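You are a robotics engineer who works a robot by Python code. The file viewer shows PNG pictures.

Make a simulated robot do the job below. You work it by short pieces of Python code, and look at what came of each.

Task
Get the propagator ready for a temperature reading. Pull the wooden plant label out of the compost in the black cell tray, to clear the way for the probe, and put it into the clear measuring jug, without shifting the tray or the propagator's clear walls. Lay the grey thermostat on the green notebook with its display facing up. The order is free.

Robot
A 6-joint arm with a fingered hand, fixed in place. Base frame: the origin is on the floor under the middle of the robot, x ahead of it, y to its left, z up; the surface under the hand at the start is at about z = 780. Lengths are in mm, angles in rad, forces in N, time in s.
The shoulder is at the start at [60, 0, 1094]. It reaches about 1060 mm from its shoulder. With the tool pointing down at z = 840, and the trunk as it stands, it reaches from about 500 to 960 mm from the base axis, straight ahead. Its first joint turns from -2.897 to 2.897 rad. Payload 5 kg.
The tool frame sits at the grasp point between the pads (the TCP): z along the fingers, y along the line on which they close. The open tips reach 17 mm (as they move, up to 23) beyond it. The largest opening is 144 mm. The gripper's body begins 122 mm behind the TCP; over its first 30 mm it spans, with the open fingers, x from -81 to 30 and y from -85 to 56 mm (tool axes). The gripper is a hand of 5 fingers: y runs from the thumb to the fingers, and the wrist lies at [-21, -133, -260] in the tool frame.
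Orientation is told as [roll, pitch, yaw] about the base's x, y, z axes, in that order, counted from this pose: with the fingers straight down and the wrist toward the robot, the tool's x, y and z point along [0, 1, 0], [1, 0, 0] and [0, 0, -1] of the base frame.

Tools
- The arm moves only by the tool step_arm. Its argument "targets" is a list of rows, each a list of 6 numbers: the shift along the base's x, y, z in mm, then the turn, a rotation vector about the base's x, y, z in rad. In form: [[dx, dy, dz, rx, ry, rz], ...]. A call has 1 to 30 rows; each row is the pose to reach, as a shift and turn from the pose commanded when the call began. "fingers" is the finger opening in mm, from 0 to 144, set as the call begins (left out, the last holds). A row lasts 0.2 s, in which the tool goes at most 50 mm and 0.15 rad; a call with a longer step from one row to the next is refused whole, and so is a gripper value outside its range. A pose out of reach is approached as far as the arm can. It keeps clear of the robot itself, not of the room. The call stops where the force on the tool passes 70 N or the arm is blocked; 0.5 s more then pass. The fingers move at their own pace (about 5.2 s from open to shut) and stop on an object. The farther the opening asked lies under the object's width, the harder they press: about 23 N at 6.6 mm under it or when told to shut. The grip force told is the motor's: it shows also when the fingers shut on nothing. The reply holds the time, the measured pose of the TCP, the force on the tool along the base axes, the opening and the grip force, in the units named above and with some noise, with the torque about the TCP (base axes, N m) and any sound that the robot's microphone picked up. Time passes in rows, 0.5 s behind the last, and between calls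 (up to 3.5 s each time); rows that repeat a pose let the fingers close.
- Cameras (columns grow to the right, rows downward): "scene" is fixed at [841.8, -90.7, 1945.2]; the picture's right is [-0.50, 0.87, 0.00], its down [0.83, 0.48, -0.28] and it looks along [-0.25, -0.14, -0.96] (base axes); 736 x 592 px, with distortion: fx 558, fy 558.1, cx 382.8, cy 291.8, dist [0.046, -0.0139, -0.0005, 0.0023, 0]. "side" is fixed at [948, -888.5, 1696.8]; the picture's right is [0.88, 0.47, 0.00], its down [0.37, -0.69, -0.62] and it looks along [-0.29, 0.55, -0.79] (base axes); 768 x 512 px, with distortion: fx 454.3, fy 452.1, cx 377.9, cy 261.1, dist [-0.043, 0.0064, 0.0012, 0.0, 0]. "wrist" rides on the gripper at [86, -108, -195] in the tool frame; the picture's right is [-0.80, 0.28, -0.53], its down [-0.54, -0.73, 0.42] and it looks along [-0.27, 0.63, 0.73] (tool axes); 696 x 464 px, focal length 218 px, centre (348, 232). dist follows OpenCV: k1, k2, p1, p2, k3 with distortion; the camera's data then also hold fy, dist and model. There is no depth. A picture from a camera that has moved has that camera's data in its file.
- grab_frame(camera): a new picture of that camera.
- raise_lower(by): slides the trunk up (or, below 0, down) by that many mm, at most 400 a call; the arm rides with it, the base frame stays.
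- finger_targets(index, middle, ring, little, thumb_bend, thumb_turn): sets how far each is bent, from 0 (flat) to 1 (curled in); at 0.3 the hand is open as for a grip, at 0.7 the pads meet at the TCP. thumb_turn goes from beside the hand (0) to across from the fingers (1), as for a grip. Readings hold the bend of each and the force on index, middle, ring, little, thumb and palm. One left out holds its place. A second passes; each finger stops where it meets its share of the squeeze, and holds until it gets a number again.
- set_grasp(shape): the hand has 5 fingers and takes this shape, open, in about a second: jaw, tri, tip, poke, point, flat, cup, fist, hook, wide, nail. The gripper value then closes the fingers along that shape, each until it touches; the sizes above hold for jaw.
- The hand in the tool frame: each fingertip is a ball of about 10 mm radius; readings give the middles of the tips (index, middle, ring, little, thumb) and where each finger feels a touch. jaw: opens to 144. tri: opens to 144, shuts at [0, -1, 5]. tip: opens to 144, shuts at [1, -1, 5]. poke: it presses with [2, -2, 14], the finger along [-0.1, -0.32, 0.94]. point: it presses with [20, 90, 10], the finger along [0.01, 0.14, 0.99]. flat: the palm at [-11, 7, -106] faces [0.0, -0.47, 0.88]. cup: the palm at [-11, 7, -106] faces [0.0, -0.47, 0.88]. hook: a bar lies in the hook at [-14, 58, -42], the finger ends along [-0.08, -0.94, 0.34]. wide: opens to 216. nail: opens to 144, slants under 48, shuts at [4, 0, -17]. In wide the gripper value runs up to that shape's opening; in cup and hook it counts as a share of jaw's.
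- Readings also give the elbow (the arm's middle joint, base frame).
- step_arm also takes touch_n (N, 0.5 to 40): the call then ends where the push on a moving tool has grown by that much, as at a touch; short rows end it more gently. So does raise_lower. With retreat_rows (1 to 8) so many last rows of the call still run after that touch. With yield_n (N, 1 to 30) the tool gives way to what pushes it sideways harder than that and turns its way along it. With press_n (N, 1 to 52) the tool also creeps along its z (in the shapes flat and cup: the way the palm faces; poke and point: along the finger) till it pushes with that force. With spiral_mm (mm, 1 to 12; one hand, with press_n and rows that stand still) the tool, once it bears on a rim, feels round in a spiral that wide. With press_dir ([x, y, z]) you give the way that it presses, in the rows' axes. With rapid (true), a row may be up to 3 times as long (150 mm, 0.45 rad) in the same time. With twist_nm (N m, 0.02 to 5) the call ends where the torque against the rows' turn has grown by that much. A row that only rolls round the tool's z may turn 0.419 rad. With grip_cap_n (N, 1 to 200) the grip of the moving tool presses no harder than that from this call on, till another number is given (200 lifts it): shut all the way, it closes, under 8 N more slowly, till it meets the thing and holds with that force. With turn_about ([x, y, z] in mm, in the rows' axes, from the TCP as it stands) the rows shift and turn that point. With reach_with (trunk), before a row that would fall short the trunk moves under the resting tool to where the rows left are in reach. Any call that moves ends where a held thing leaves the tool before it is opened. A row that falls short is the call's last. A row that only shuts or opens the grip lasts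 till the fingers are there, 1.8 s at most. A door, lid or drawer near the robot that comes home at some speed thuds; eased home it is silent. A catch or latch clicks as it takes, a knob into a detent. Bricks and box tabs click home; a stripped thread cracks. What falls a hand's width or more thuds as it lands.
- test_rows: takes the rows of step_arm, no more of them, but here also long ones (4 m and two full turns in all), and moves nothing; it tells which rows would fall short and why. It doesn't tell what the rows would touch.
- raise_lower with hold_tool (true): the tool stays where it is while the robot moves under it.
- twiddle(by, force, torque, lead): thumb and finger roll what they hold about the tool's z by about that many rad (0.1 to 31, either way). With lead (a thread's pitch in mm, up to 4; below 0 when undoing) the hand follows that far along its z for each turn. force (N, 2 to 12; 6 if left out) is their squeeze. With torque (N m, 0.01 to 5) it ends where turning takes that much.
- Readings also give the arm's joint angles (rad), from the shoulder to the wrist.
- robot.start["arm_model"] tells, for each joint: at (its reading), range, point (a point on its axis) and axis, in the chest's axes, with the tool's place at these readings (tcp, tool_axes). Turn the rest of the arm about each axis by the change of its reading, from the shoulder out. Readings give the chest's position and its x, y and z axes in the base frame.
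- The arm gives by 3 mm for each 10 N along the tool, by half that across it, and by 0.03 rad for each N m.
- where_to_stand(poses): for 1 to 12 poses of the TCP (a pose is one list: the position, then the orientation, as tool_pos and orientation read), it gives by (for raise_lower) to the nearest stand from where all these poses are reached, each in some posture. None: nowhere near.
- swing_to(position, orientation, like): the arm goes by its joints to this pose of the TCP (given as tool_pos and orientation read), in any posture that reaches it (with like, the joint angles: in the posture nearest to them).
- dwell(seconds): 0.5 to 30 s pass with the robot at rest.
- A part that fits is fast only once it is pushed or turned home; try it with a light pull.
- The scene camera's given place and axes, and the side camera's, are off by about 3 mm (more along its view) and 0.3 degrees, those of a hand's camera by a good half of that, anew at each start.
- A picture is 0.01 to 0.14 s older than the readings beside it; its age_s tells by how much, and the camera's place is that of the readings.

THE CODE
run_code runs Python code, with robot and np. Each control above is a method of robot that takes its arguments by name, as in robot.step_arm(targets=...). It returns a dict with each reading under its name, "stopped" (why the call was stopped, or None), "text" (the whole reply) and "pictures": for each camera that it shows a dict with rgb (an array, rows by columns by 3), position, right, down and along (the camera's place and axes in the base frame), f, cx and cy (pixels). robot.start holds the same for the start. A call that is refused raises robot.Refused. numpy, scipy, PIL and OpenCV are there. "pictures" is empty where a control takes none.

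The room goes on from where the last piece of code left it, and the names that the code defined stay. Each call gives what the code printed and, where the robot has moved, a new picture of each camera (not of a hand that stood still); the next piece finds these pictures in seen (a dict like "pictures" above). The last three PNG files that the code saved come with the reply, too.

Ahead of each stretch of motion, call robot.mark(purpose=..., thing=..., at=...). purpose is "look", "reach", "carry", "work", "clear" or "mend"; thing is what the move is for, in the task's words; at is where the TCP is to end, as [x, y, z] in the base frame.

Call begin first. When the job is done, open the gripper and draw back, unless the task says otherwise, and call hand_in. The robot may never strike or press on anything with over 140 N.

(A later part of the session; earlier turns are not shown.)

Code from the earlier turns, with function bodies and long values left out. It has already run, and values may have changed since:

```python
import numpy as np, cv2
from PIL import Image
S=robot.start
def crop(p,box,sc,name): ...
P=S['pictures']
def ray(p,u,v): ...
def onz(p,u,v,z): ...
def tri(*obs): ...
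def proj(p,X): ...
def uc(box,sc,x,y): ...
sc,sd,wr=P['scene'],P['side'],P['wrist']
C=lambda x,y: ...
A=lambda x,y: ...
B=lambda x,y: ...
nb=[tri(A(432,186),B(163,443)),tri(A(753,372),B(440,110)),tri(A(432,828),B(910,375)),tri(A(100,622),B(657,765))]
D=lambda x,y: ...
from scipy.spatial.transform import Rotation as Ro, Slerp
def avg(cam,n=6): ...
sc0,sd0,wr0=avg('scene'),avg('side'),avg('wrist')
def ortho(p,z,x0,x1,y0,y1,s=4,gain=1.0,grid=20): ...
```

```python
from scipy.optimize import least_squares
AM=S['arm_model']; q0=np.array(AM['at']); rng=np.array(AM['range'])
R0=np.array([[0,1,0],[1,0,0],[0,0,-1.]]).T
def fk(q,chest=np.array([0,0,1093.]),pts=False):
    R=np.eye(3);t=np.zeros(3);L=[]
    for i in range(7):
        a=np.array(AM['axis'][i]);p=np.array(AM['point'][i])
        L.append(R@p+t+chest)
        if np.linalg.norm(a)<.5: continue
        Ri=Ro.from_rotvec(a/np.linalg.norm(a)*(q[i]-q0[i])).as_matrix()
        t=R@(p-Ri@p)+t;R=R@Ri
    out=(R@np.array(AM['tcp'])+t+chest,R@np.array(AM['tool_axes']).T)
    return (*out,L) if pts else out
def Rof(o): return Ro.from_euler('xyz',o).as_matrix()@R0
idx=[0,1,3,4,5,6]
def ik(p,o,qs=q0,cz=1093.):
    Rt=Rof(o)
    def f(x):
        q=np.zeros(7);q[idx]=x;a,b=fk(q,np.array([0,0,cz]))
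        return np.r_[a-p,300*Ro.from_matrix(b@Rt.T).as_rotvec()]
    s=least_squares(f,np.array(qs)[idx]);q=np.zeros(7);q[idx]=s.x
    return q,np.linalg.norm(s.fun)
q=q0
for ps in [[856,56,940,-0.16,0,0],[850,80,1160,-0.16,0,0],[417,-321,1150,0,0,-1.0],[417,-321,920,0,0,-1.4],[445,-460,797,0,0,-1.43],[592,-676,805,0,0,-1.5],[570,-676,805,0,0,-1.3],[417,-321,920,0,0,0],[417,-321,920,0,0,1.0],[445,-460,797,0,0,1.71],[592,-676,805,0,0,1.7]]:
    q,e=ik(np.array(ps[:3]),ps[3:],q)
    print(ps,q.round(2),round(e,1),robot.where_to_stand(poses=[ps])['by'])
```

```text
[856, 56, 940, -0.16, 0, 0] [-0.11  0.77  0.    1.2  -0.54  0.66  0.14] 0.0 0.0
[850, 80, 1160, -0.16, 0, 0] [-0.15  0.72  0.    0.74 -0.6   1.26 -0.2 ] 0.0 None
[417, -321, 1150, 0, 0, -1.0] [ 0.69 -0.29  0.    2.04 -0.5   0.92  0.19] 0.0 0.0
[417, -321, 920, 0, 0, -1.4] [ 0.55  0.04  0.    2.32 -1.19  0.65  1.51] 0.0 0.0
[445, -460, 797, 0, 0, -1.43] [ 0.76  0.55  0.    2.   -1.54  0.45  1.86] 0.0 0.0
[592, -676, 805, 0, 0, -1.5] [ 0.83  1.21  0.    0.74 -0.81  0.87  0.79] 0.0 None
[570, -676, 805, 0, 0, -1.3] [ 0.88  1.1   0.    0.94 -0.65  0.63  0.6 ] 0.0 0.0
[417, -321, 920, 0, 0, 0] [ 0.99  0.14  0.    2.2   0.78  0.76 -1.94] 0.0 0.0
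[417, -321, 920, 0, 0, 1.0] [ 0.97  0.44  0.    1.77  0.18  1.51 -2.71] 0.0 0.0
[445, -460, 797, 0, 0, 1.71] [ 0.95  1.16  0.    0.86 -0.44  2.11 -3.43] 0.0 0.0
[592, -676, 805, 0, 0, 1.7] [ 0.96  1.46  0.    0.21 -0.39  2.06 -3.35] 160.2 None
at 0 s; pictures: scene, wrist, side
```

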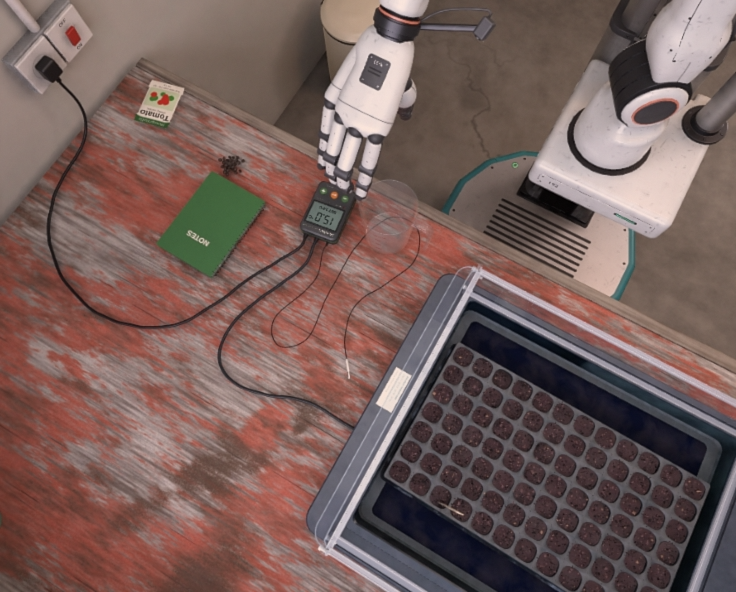

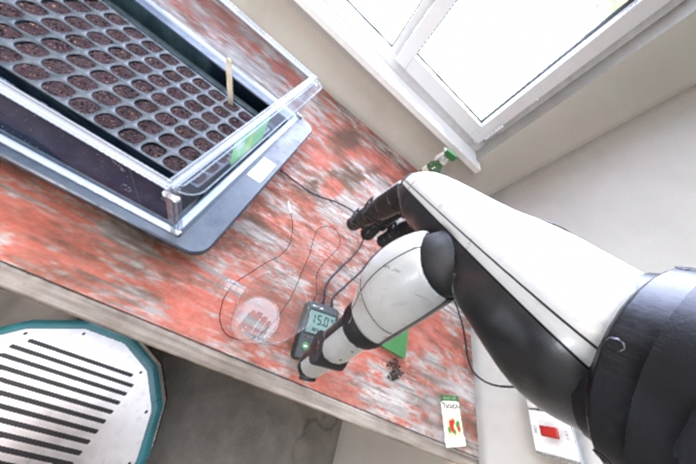

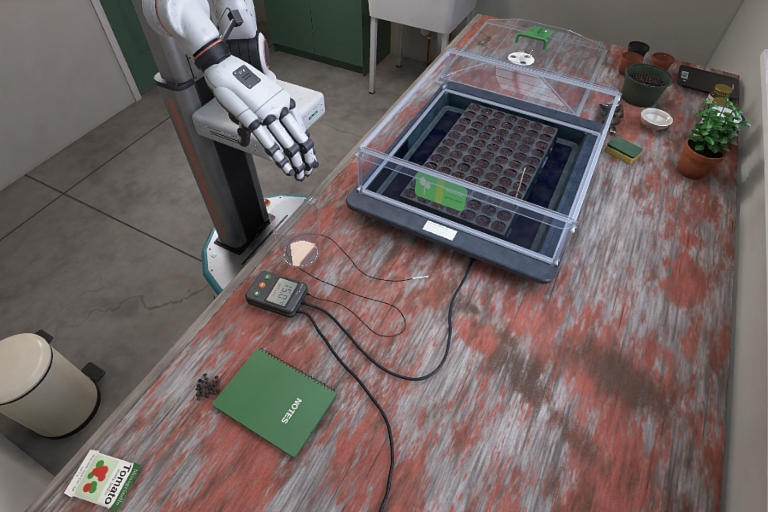

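```python
cmd={'p':np.array([421.2,-335.4,1122.9]),'R':Ro.from_euler('xyz',[0,0,0])}
def E(o): return Ro.from_euler('xyz',o)
def row(p,R): return [*map(float,np.array(p)-cmd['p']),*map(float,(R*cmd['R'].inv()).as_rotvec())]
def bez(pts,t):
    pts=[np.array(p,float) for p in pts]
    while len(pts)>1: pts=[a+(b-a)*t for a,b in zip(pts,pts[1:])]
    return pts[0]
def plan(ctrl,o=None,v=42,w=0.12,nmin=3,rw=(0,1)):
    pts=[cmd['p']]+list(ctrl); R1=cmd['R'] if o is None else E(o)
    C=np.array([bez(pts,t) for t in np.linspace(0,1,300)]); s=np.r_[0,np.cumsum(np.linalg.norm(np.diff(C,axis=0),axis=1))]
    sl=Slerp([0,1],Ro.concatenate([cmd['R'],R1]))
    for n in range(nmin,31):
        k=np.arange(n)+.5; vel=np.minimum(1,np.minimum(k,n-k)/2.5); u=np.cumsum(vel)/vel.sum()
        ps=np.stack([np.interp(u*s[-1],s,C[:,i]) for i in range(3)],1); Rs=sl(np.clip((u-rw[0])/(rw[1]-rw[0]),0,1))
        dp=np.linalg.norm(np.diff(np.vstack([cmd['p'],ps]),axis=0),axis=1).max()
        RR=[cmd['R']]+[Rs[i] for i in range(n)]
        dr=max((b*a.inv()).magnitude() for a,b in zip(RR,RR[1:]))
        if dp<=v and dr<=w: break
    return [(ps[i],Rs[i]) for i in range(n)]
def show(r):
    for k in ('stopped','time_s','tool_pos','orientation','wrist_force','wrist_torque','width','gripper_force','finger forces','fingertips','joint angles'): print(k,r.get(k))
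    for l in r['text'].split('\n'):
        if 'sound' in l or 'touch' in l or 'mean' in l: print(l)
def go(path,**kw):
    r=robot.step_arm(targets=[row(*x) for x in path],**kw)
    if r['stopped']: cmd['p']=np.array(r['tool_pos'],float);cmd['R']=E(r['orientation'])
    else: cmd['p']=np.array(path[-1][0],float);cmd['R']=path[-1][1]
    show(r); return r
for ps in [[850,80,1130,-0.16,-0.04,0],[592,-676,805,0,0,-1.5],[585,-676,830,0,0,-1.45],[580,-676,805,0,0,-1.45]]:
    print(ps,robot.test_rows(targets=[row(ps[:3],E(ps[3:]))])['text'])
ltop=np.array([855.3,59.7,962.]); lax=np.array([-4.4,18.2,112]);lax/=np.linalg.norm(lax)
pre=ltop+lax*45
path=plan([[800,50,1130],pre],[-0.16,-0.04,0])
print(np.array([p for p,_ in path]).round())
print(robot.test_rows(targets=[row(*x) for x in path])['text'])
```

```text
[850, 80, 1130, -0.16, -0.04, 0] every row is in reach
fingertips at the last pose, as now bent (base frame): [[931.0, 88.0, 1128.0], [932.0, 63.0, 1131.0], [932.0, 42.0, 1140.0], [928.0, 24.0, 1169.0], [767.0, 80.0, 1125.0]]
[592, -676, 805, 0, 0, -1.5] every row is in reach
fingertips at the last pose, as now bent (base frame): [[606.0, -756.0, 801.0], [581.0, -759.0, 800.0], [558.0, -761.0, 806.0], [536.0, -760.0, 832.0], [586.0, -593.0, 803.0]]
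[585, -676, 830, 0, 0, -1.45] every row is in reach
fingertips at the last pose, as now bent (base frame): [[603.0, -755.0, 826.0], [579.0, -759.0, 825.0], [556.0, -763.0, 831.0], [534.0, -762.0, 857.0], [575.0, -593.0, 828.0]]
[580, -676, 805, 0, 0, -1.45] every row is in reach
fingertips at the last pose, as now bent (base frame): [[598.0, -755.0, 801.0], [574.0, -759.0, 800.0], [551.0, -763.0, 806.0], [529.0, -762.0, 832.0], [570.0, -593.0, 803.0]]
[[ 427. -330. 1123.]
 [ 444. -313. 1123.]
 [ 472. -284. 1123.]
 [ 500. -256. 1123.]
 [ 528. -228. 1122.]
 [ 556. -200. 1121.]
 [ 584. -172. 1119.]
 [ 613. -144. 1116.]
 [ 641. -116. 1113.]
 [ 670.  -88. 1108.]
 [ 698.  -61. 1102.]
 [ 727.  -34. 1095.]
 [ 756.   -8. 1086.]
 [ 784.   17. 1073.]
 [ 812.   40. 1056.]
 [ 837.   59. 1032.]
 [ 850.   66. 1013.]
 [ 854.   67. 1006.]]
every row is in reach
fingertips at the last pose, as now bent (base frame): [[934.0, 75.0, 1004.0], [935.0, 50.0, 1007.0], [936.0, 29.0, 1017.0], [932.0, 11.0, 1046.0], [770.0, 67.0, 1001.0]]
at 0 s; pictures: scene, wrist, side
```

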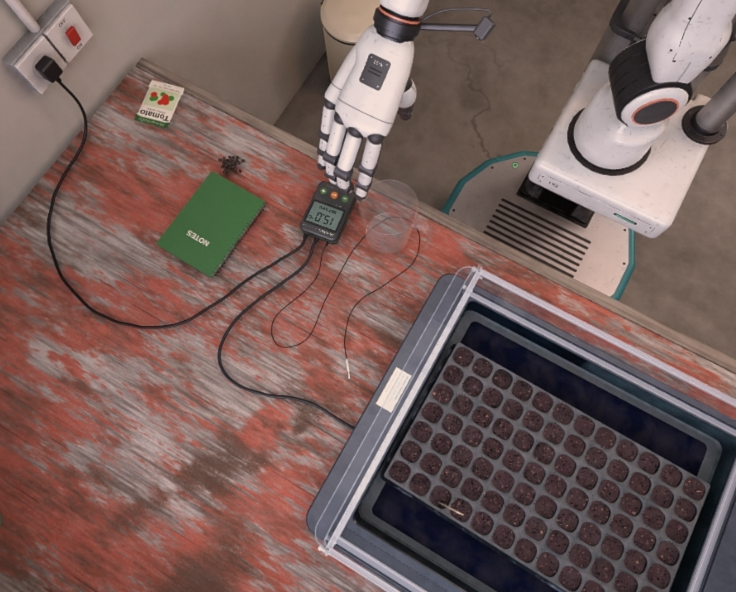

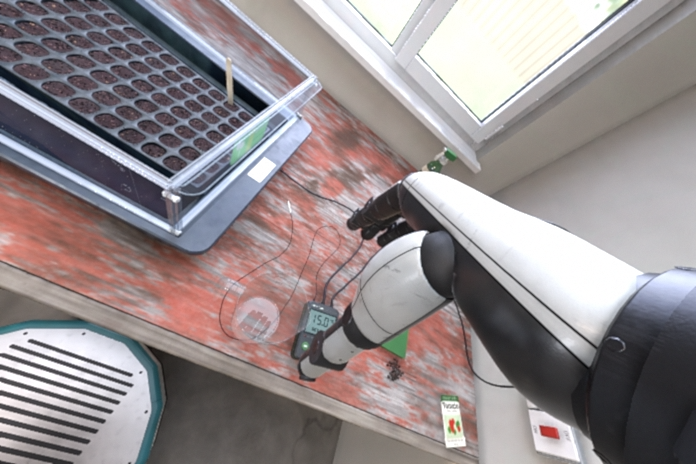

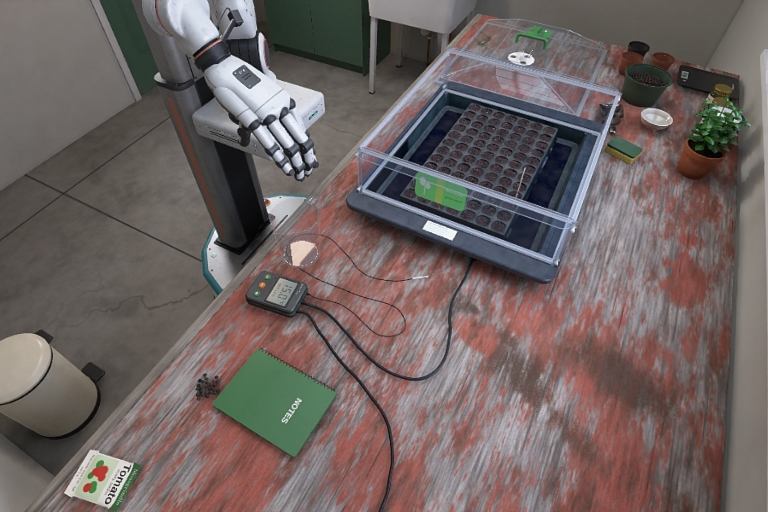

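```python
robot.mark(purpose='reach',thing='wooden plant label',at=[float(x) for x in ltop-lax*18])
r=robot.set_grasp(shape='tip'); print(r['fingertips'])
r=go(plan([[810,55,1130],pre],[-0.16,-0.04,0]),fingers=45)
w1=r['pictures']['wrist']
print(proj(w1,[ltop,[859.7,41.5,850.4]]))
crop(w1,(260,200,420,360),6,'a.png')
crop(r['pictures']['side'],(470,110,570,220),9,'b.png')
```

```text
[[0.7, 75.8, 5.7], [-13.0, -5.1, -59.9], [-35.6, -10.0, -75.9], [-52.4, -13.4, -80.0], [-0.5, -83.6, 2.5]]
stopped None
time_s 5.6
tool_pos [855.3, 68.1, 1008.8]
orientation [-0.159, -0.038, -0.003]
wrist_force [0.7, -0.1, 0.7]
wrist_torque [0.0, -0.01, -0.01]
width 44.5
gripper_force 0.1
finger forces [0.0, 0.1, 0.1, 0.0, 0.1, 0.1]
fingertips [[-0.2, 32.5, 5.9], [-12.0, -4.1, -67.0], [-34.6, -9.1, -79.2], [-50.8, -12.0, -87.6], [0.0, -33.5, 4.0]]
joint angles [-0.134, 0.677, 0.0, 1.185, -0.555, 0.744, 0.115]
Traceback (most recent call last):
  File "code8", line 5, in <module>
    w1=r['pictures']['wrist']
       ~~~~~~~~~~~~~^^^^^^^^^
KeyError: 'wrist'
at 6 s; pictures: scene, wrist, side
```

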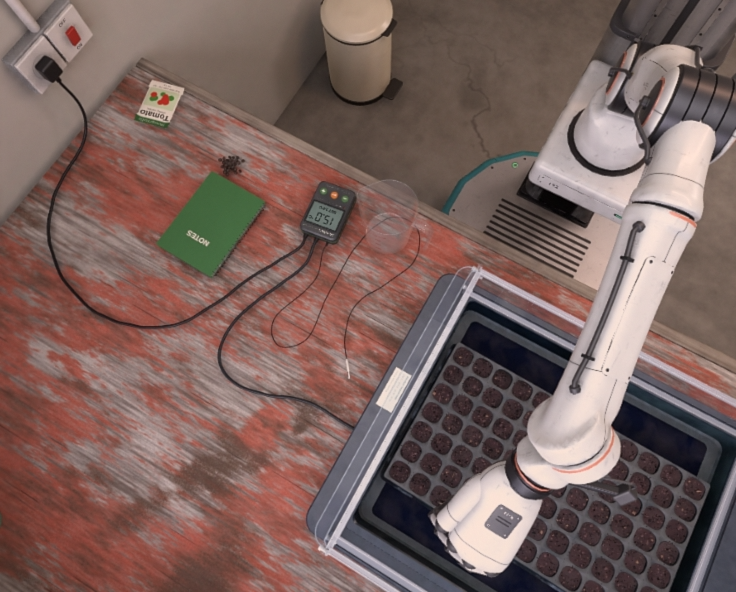

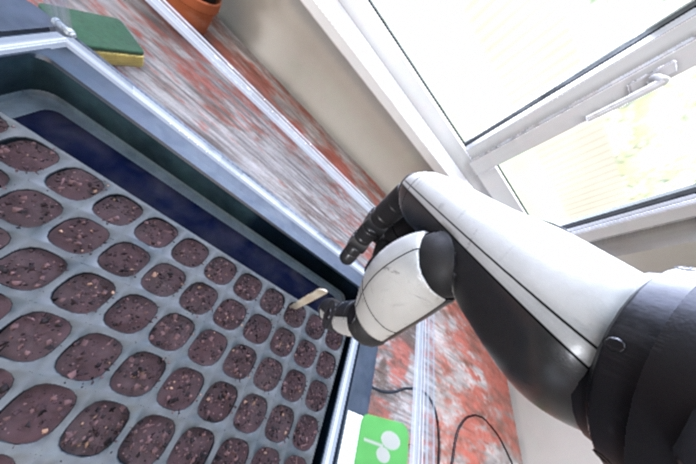

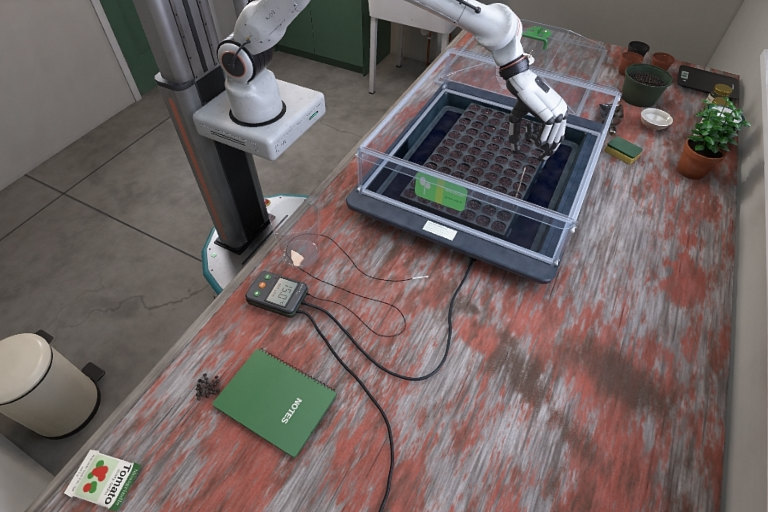

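```python
sc1,sd1,w1=avg('scene'),avg('side'),avg('wrist')
def tips(r): return np.array(r['tool_pos'])+np.array(r['fingertips'])@Rof(r['orientation']).T
def cropm(p,box,s,name,pts=(),gain=1):
    im=Image.fromarray(np.clip(p['rgb']*gain,0,255).astype(np.uint8)).crop(box); im=np.array(im.resize((im.width*s,im.height*s),Image.BICUBIC))
    if len(pts):
        for u,v in proj(p,np.array(pts)): cv2.circle(im,(int((u-box[0]+.5)*s),int((v-box[1]+.5)*s)),2,(0,255,0),-1)
    Image.fromarray(im).save(name)
T=tips(r); pts=[ltop,[859.7,41.5,850.4],T[0],T[4]]
print(T[[0,4]],w1['position'])
cropm(w1,(280,240,370,330),10,'a.png',pts)
cropm(sd1,(485,120,575,210),10,'b.png',pts,1.4)
Image.fromarray(np.hstack([ortho(sc1,803,340,530,-530,-390,4,1.5),ortho(sc1,913,340,530,-420,-240,4,1.5)])).save('c.png')
```

```text
[[ 887.99311147   66.87028575 1004.24497364]
 [ 821.97248066   67.56665641 1003.58061314]] [ 741.3  184.6 1184.3]
at 6 s; pictures: a.png, b.png, c.png
```

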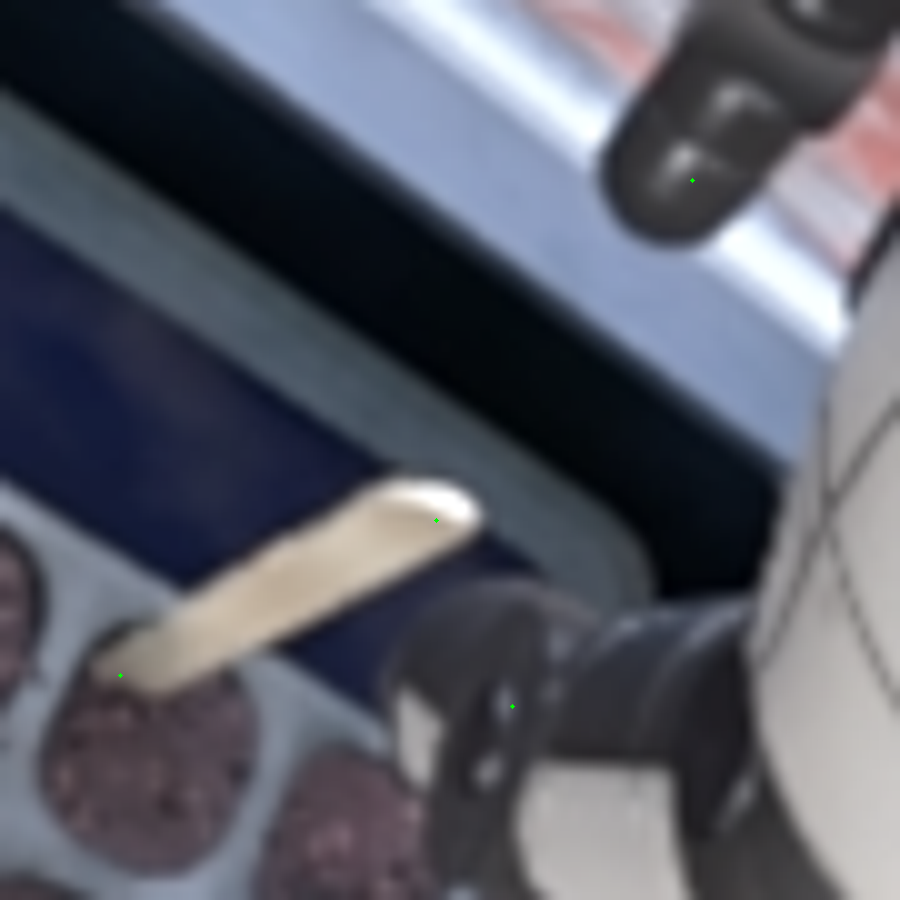

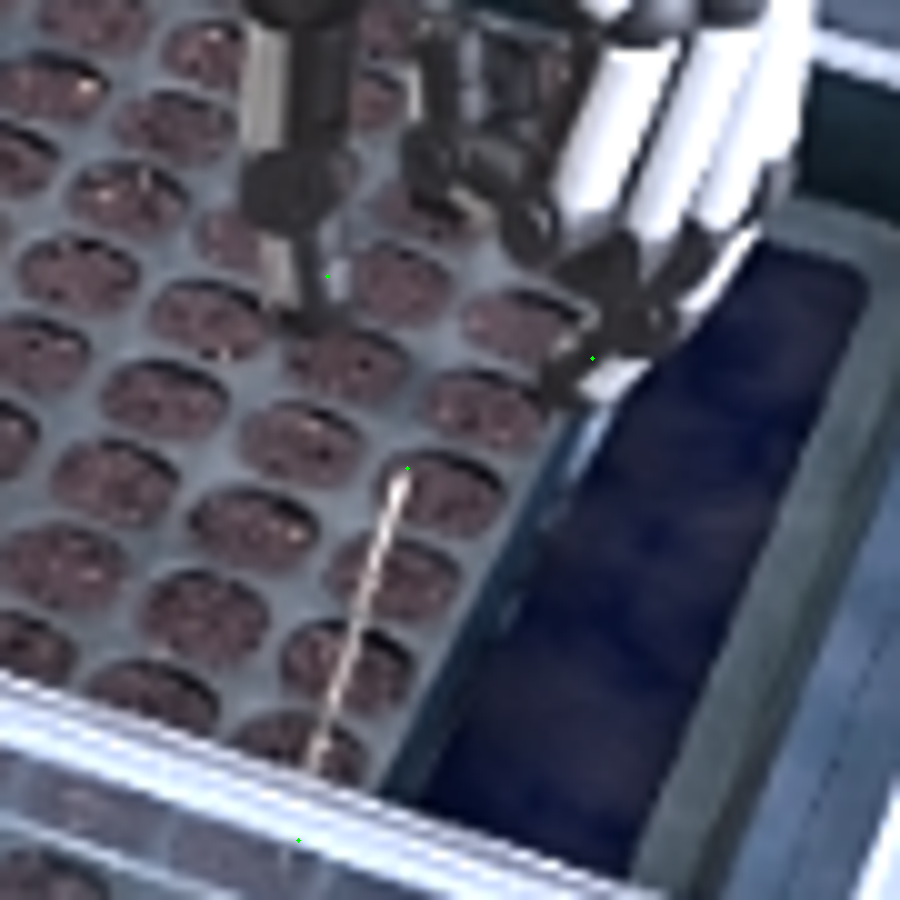

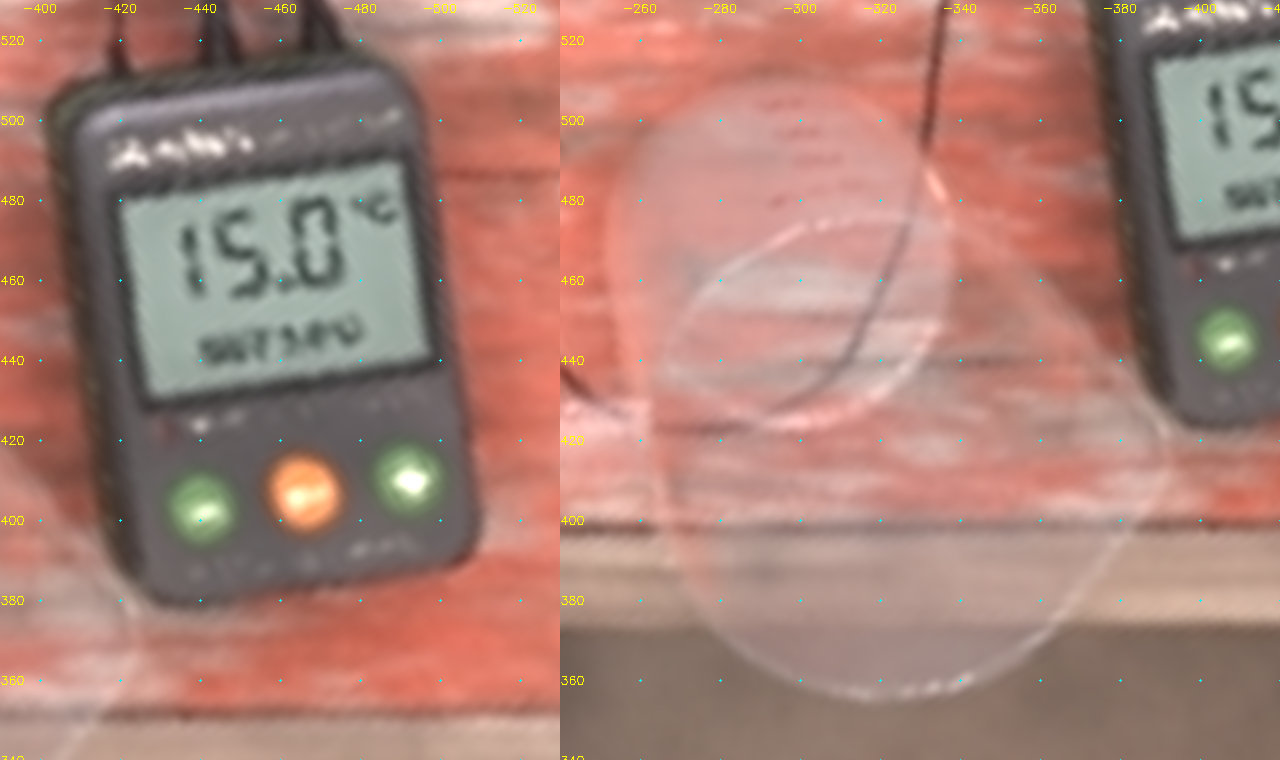

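```python
A=lambda x,y:(sc,*uc((410,475),12,x,y)); B=lambda x,y:(sd,*uc((490,150),12,x,y)); C=lambda x,y:(wr,*uc((195,45),12,x,y)); W=lambda x,y:(w1,*uc((280,240),10,x,y))
print(tri(A(598,460),C(406,165),W(448,497)),tri(A(598,460),W(448,497)),tri(C(406,165),W(448,497)),tri(B(420,210),W(448,497)))
print(tri(A(380,350),C(430,708),W(122,680)))
for x in (854,857,860):
  for q_ in [(370,484),(478,527),(448,497),(95,662),(152,695)]:
    o,d=ray(*W(*q_)); print(x,q_,(o+d*(x-o[0])/d[0]).round(1))
print(cmd['p'])
```

```text
(array([856.3,  60.2, 962.9]), [1.2, 1.0, 1.8]) (array([856. ,  60.7, 965.6]), [1.0, 1.0]) (array([857.7,  60.1, 962. ]), [1.1, 1.1]) (array([856.4,  58.5, 961.6]), [2.5, 2.5])
(array([859.4,  41.3, 850.8]), [0.7, 0.4, 0.4])
854 (370, 484) [854.   70.4 962.9]
854 (478, 527) [854.   57.8 969. ]
854 (448, 497) [854.   64.3 971. ]
854 (95, 662) [854.   52.9 866.1]
854 (152, 695) [854.   42.  866.2]
857 (370, 484) [857.   67.4 957. ]
857 (478, 527) [857.   54.4 963.3]
857 (448, 497) [857.   61.1 965.4]
857 (95, 662) [857.   49.4 857.6]
857 (152, 695) [857.   38.2 857.8]
860 (370, 484) [860.   64.3 951.1]
860 (478, 527) [860.   51.1 957.6]
860 (448, 497) [860.   57.9 959.7]
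860 (95, 662) [860.   45.9 849.1]
860 (152, 695) [860.   34.5 849.3]
[ 853.55634222   66.91240265 1006.38401633]
at 6 s; pictures: none, as the robot has not moved
```

```python
ltop=np.array([857,60.3,963.5]); lbot=np.array([859.5,40.8,850.8]); lax=(ltop-lbot)/np.linalg.norm(ltop-lbot)
g=ltop-lax*18+[0.3,0,0]
robot.mark(purpose='reach',thing='wooden plant label',at=[float(x) for x in g])
r=go(plan([g],[-0.17,-0.025,0],v=18),fingers=24)
w2=avg('wrist',3); T=tips(r); print(g,T[[0,4]])
cropm(w2,(280,240,370,330),10,'a.png',[ltop,lbot,T[0],T[4],(T[0]+T[4])/2])
```

```text
stopped None
time_s 7.3
tool_pos [857.7, 57.2, 946.4]
orientation [-0.167, -0.024, -0.004]
wrist_force [-0.6, 0.0, 0.1]
wrist_torque [0.01, -0.02, 0.01]
width 23.8
gripper_force 0.1
finger forces [0.0, 0.0, 0.1, 0.0, 0.0, 0.0]
fingertips [[0.4, 19.2, 5.2], [-12.0, -4.1, -67.0], [-34.6, -9.1, -79.2], [-50.8, -12.0, -87.6], [0.1, -21.7, 2.8]]
joint angles [-0.12, 0.742, 0.0, 1.23, -0.572, 0.632, 0.192]
[857.69335018  57.23186858 945.76777382] [[877.01708394  56.65279349 941.66810471]
 [836.07161268  56.91969032 943.10238138]]
at 7 s; pictures: scene, wrist, side, a.png
```

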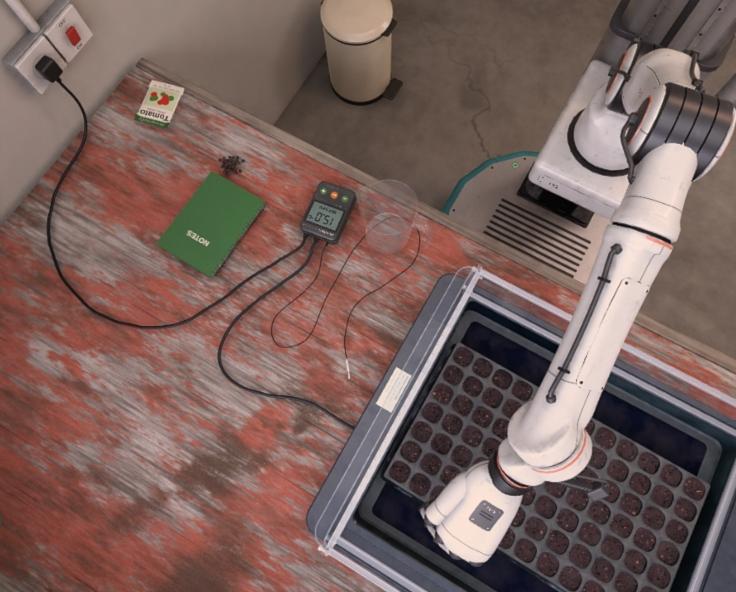

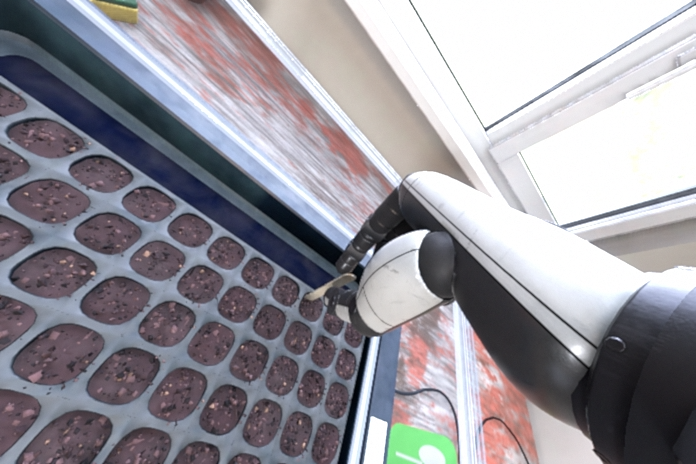

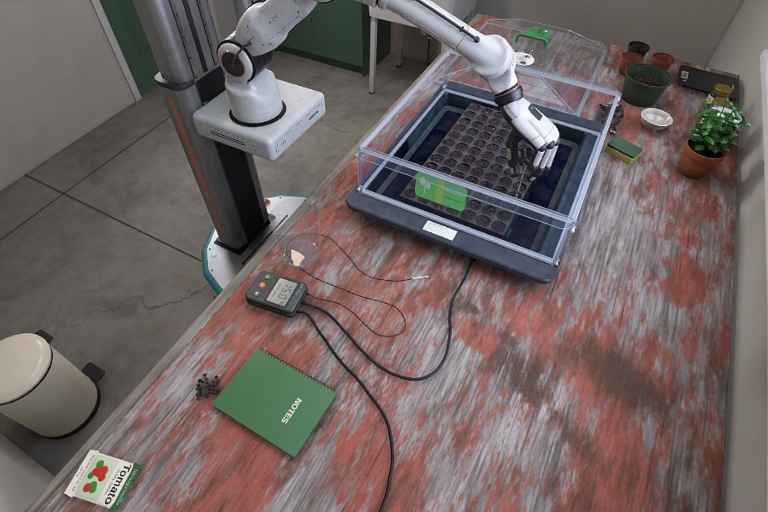

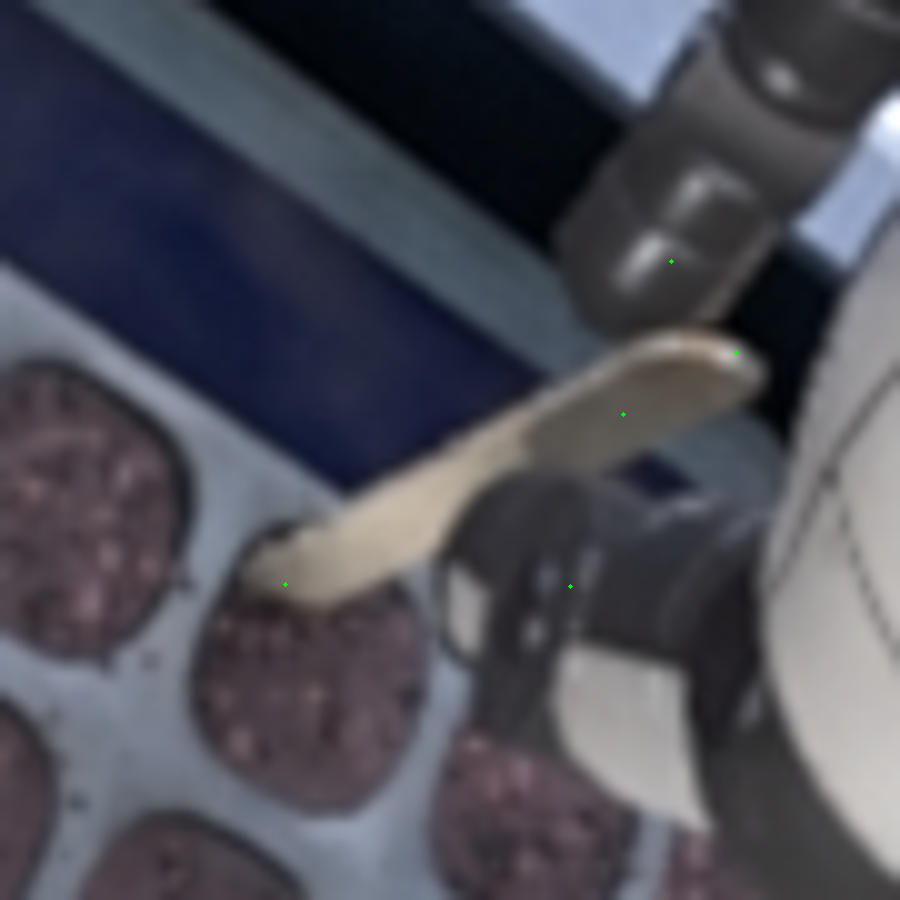

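```python
hold=lambda n=1:[(cmd['p'].copy(),cmd['R'])]*n
r=go(hold(1),fingers=0,grip_cap_n=15)
print(r['text'])
w2=avg('wrist',2); T=tips(r)
cropm(w2,(280,240,370,330),10,'a.png',[ltop,lbot,T[0],T[4],(T[0]+T[4])/2])
```

```text
stopped None
time_s 9.2
tool_pos [857.7, 57.4, 946.4]
orientation [-0.167, -0.024, -0.004]
wrist_force [0.8, 0.1, 0.6]
wrist_torque [0.0, -0.06, 0.0]
width 0.0
gripper_force 15.2
finger forces [16.2, 0.0, 0.0, 0.1, 16.0, 0.0]
fingertips [[3.5, 2.0, 5.0], [-11.8, -6.2, -76.3], [-35.1, -10.1, -85.4], [-50.8, -10.0, -94.4], [-0.4, -14.2, 5.0]]
joint angles [-0.12, 0.74, 0.0, 1.232, -0.574, 0.63, 0.194]
mean force: [0.12, -0.09, 0.11]
touch: [[2.2, -3.9, 5.2], -, -, -, [1.1, -6.0, 4.0]]
time_s: 9.2
tool_pos: [857.7, 57.4, 946.4]
orientation: [-0.167, -0.024, -0.004]
wrist_force: [0.8, 0.1, 0.6]
mean force: [0.12, -0.09, 0.11]
wrist_torque: [0.0, -0.06, 0.0]
width: 0.0
gripper_force: 15.2
shape: tip
bend: [0.7, 0.97, 0.99, 1.0, 0.7, 1.0]
finger forces: [16.2, 0.0, 0.0, 0.1, 16.0, 0.0]
fingertips: [[3.5, 2.0, 5.0], [-11.8, -6.2, -76.3], [-35.1, -10.1, -85.4], [-50.8, -10.0, -94.4], [-0.4, -14.2, 5.0]]
touch: [[2.2, -3.9, 5.2], -, -, -, [1.1, -6.0, 4.0]]
joint angles: [-0.12, 0.74, 0.0, 1.232, -0.574, 0.63, 0.194]
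elbow: [323.5, 32.5, 1329.1]
joints allow a turn about the tool's z of: [1.222, -1.047]
trunk travel left (down, up): [-503.0, 87.0]
chest position: [1.4, 0.5, 1094.0]
chest axes: [[1.0, 0.0, -0.0018], [0.0, 1.0, -0.0006], [0.0018, 0.0006, 1.0]]
at 9 s; pictures: scene, wrist, side, a.png
```

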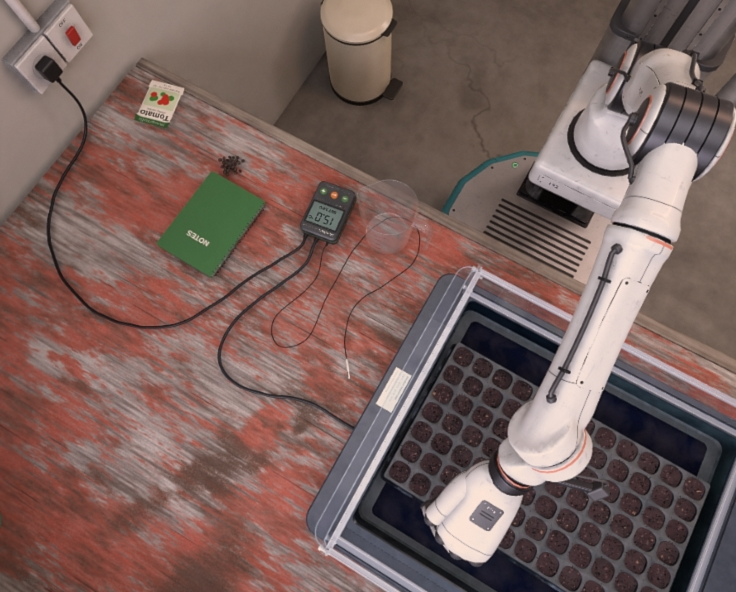

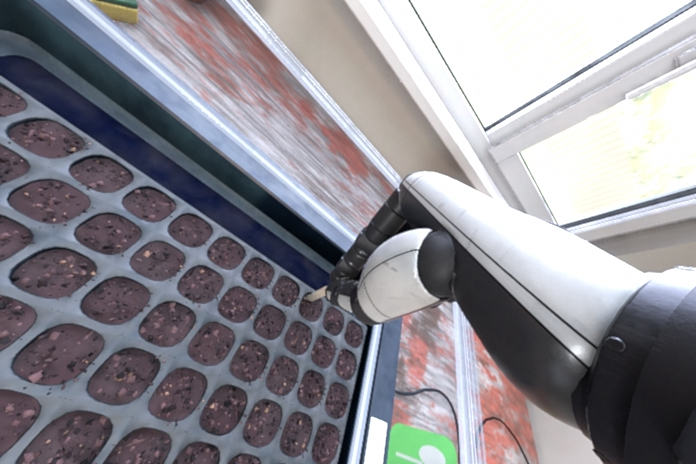

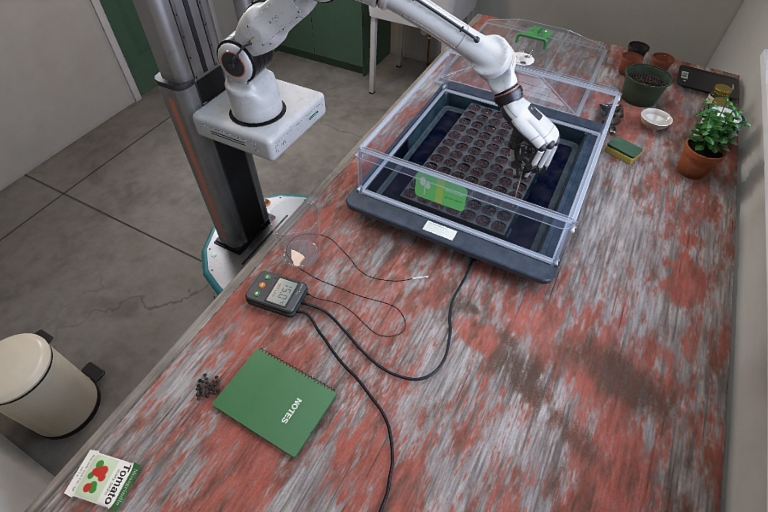

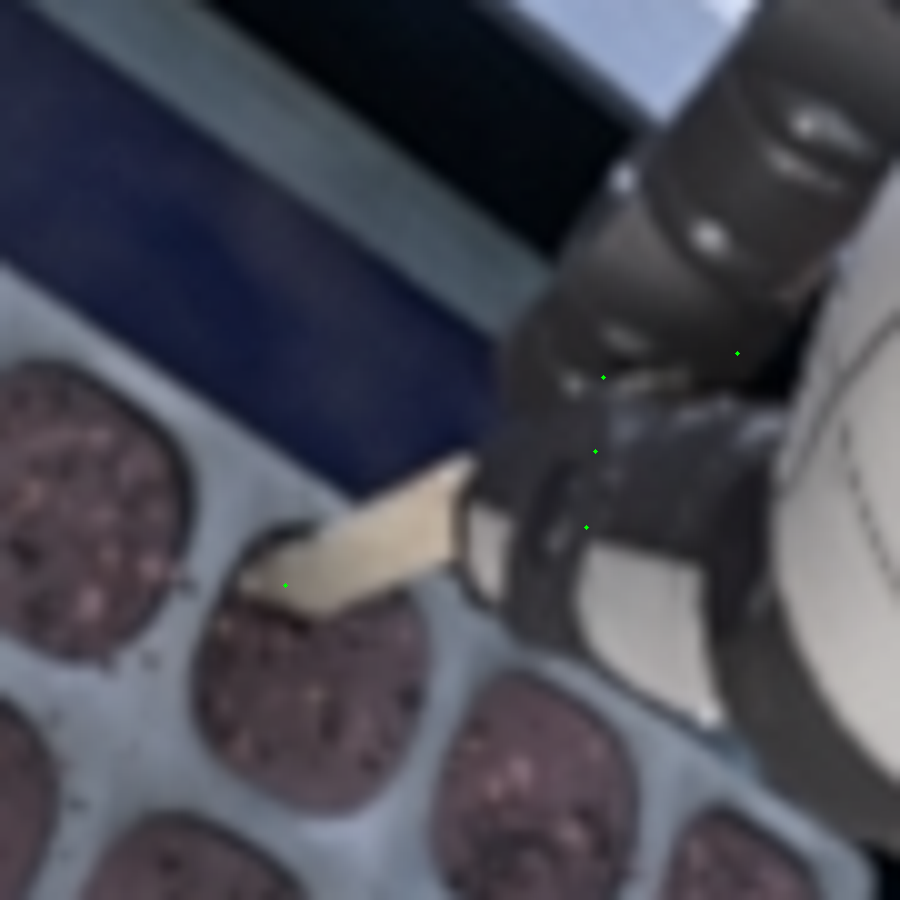

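```python
d=np.array([-0.05,0.175,0.983]); tgt=cmd['p']+d*95
robot.mark(purpose='work',thing='wooden plant label',at=[float(x) for x in tgt])
r=go([(cmd['p']+d*s,cmd['R']) for s in (3,8,15,23,32,42,54,68,82,91,95)])
w3,sd3=avg('wrist',3),avg('side',4); T=tips(r)
cropm(w3,(280,240,370,330),10,'a.png',[lbot])
cropm(sd3,(485,120,575,210),10,'b.png',[],1.4)
```

```text
stopped None
time_s 11.9
tool_pos [852.0, 73.9, 1039.7]
orientation [-0.171, -0.019, -0.003]
wrist_force [0.3, -0.5, 0.9]
wrist_torque [0.0, 0.01, 0.03]
width 0.0
gripper_force 14.5
finger forces [12.6, 0.0, 0.1, 0.0, 12.7, 0.1]
fingertips [[2.0, 8.0, 5.8], [-12.0, -3.7, -83.7], [-34.8, -6.3, -93.6], [-52.1, -7.6, -99.7], [0.3, -8.4, 3.3]]
joint angles [-0.148, 0.668, 0.0, 1.119, -0.569, 0.853, 0.054]
touch: [[0.9, 0.9, 4.6], -, -, -, [1.0, -1.4, 5.5]]
at 12 s; pictures: scene, wrist, side, a.png, b.png
```

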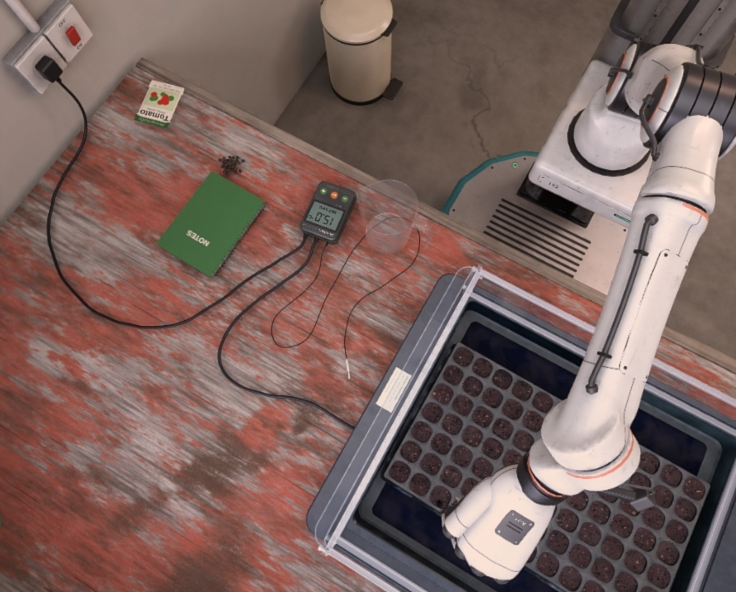

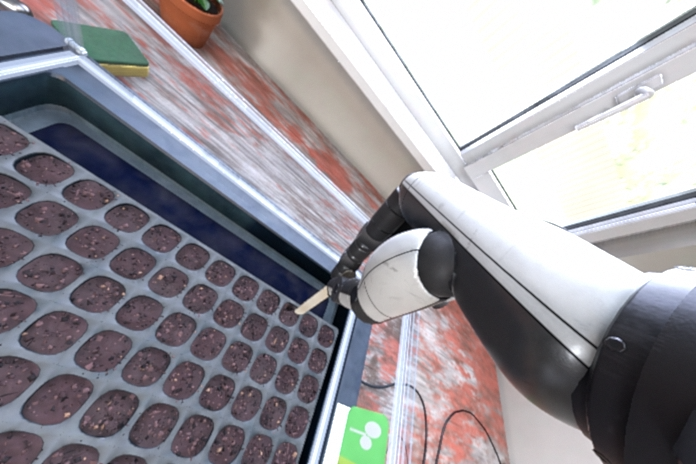

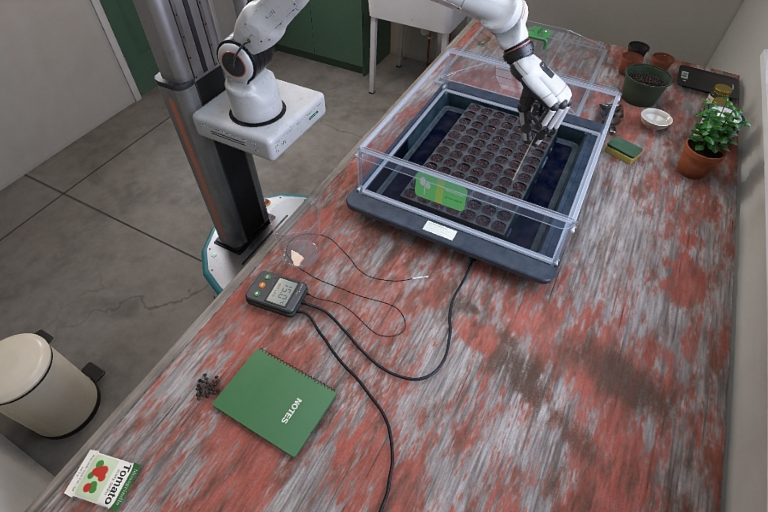

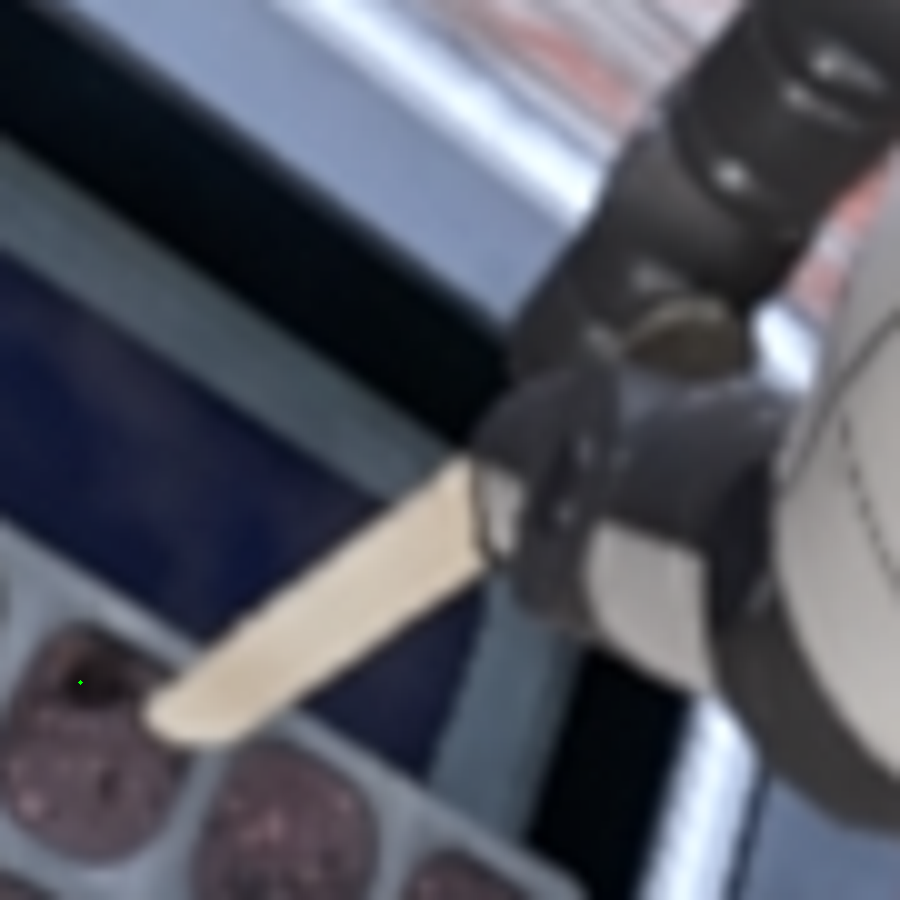

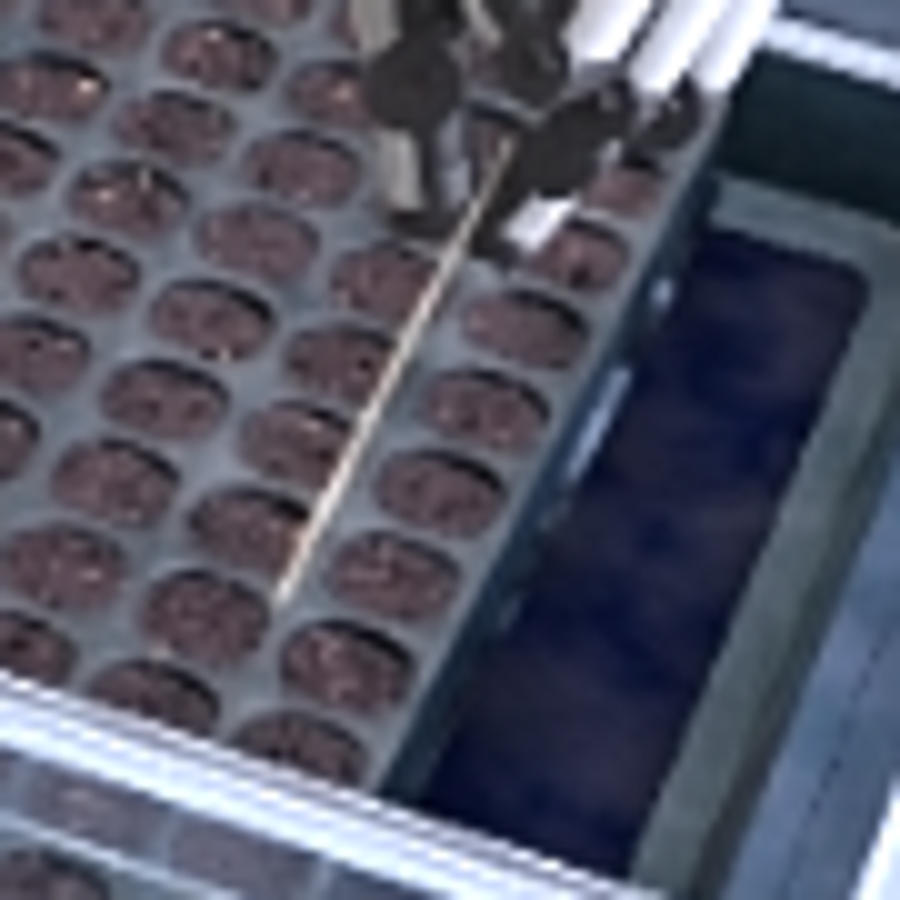

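```python
X,e=tri((w3,*uc((280,240),10,168,738)),(sd3,*uc((485,120),10,280+10,607-12)))
Xt,et=tri((w3,*uc((280,240),10,722,310)),(sd3,*uc((485,120),10,513+10,140-12)))
Rt=Rof(r['orientation']); lend=Rt.T@(X-r['tool_pos']); print(X,e,lend,Xt,et,Rt.T@(Xt-r['tool_pos']),np.linalg.norm(X-Xt))
jug=np.array([417,-321.5])
oj=[0,0,-1.0]
lj=Rof(oj)@lend; print(lj)
pj=np.r_[jug-lj[:2]*0.7,1075]
path=plan([[835,80,1200],[640,-90,1210],[pj[0]+10,pj[1],1220],pj],oj)
q=np.array(r['joint angles'])
for p_,R_ in path:
    q,e=ik(p_,R_.as_euler('xyz'),q); print(p_.round(),(p_+R_.as_matrix()@R0@lend).round(),q.round(2))
print(robot.test_rows(targets=[row(*x) for x in path])['text'])
```

```text
[837.3  53.1 917.7] [0.2, 0.2] [  0.16940895 -16.95275248 123.47188135] [ 856.2   78.6 1052.4] [1.5, 1.5] [  2.49663762   4.42641107 -13.23607516] 138.3891252953064
[  -9.01705854   14.35678138 -123.47188135]
[ 852.   74. 1047.] [838.  54. 925.] [-0.15  0.67  0.    1.1  -0.57  0.87  0.06]
[ 846.   72. 1071.] [832.  53. 948.] [-0.15  0.64  0.    1.08 -0.6   0.93  0.07]
[ 829.   62. 1105.] [814.  45. 983.] [-0.15  0.58  0.    1.1  -0.64  1.    0.09]
[ 806.   44. 1132.] [ 790.   29. 1009.] [-0.13  0.49  0.    1.17 -0.66  1.03  0.12]
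[ 779.   21. 1152.] [ 763.    8. 1029.] [-0.11  0.4   0.    1.25 -0.68  1.05  0.16]
[ 751.   -4. 1166.] [ 735.  -15. 1043.] [-0.08  0.31  0.    1.34 -0.69  1.05  0.19]
[ 722.  -30. 1176.] [ 706.  -39. 1053.] [-0.04  0.23  0.    1.43 -0.69  1.06  0.21]
[ 693.  -57. 1183.] [ 677.  -64. 1060.] [-0.    0.15  0.    1.51 -0.69  1.06  0.23]
[ 665.  -85. 1188.] [ 649.  -90. 1065.] [ 0.05  0.08  0.    1.59 -0.69  1.05  0.24]
[ 636. -113. 1191.] [ 620. -116. 1067.] [ 0.1   0.01  0.    1.66 -0.68  1.05  0.25]
[ 608. -142. 1192.] [ 592. -143. 1068.] [ 0.16 -0.05  0.    1.72 -0.67  1.04  0.25]
[ 580. -171. 1190.] [ 564. -169. 1067.] [ 0.23 -0.11  0.    1.78 -0.65  1.03  0.24]
[ 552. -200. 1187.] [ 537. -196. 1063.] [ 0.31 -0.16  0.    1.83 -0.62  1.01  0.22]
[ 524. -228. 1181.] [ 510. -223. 1057.] [ 0.39 -0.2   0.    1.88 -0.59  0.99  0.2 ]
[ 497. -257. 1172.] [ 484. -249. 1048.] [ 0.47 -0.22  0.    1.93 -0.55  0.96  0.18]
[ 471. -284. 1158.] [ 459. -275. 1034.] [ 0.56 -0.24  0.    1.98 -0.51  0.92  0.17]
[ 447. -309. 1137.] [ 436. -298. 1013.] [ 0.64 -0.25  0.    2.04 -0.48  0.86  0.17]
[ 430. -327. 1106.] [ 420. -314.  982.] [ 0.69 -0.24  0.    2.1  -0.47  0.77  0.22]
[ 424. -331. 1083.] [ 415. -317.  960.] [ 0.7  -0.22  0.    2.14 -0.49  0.72  0.29]
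[ 423. -332. 1075.] [ 414. -317.  952.] [ 0.7  -0.22  0.    2.16 -0.5   0.7   0.33]
every row is in reach
fingertips at the last pose, as now bent (base frame): [[429.0, -337.0, 1070.0], [411.0, -335.0, 1159.0], [390.0, -345.0, 1169.0], [375.0, -353.0, 1176.0], [418.0, -324.0, 1073.0]]
at 12 s; pictures: scene, wrist, side
```

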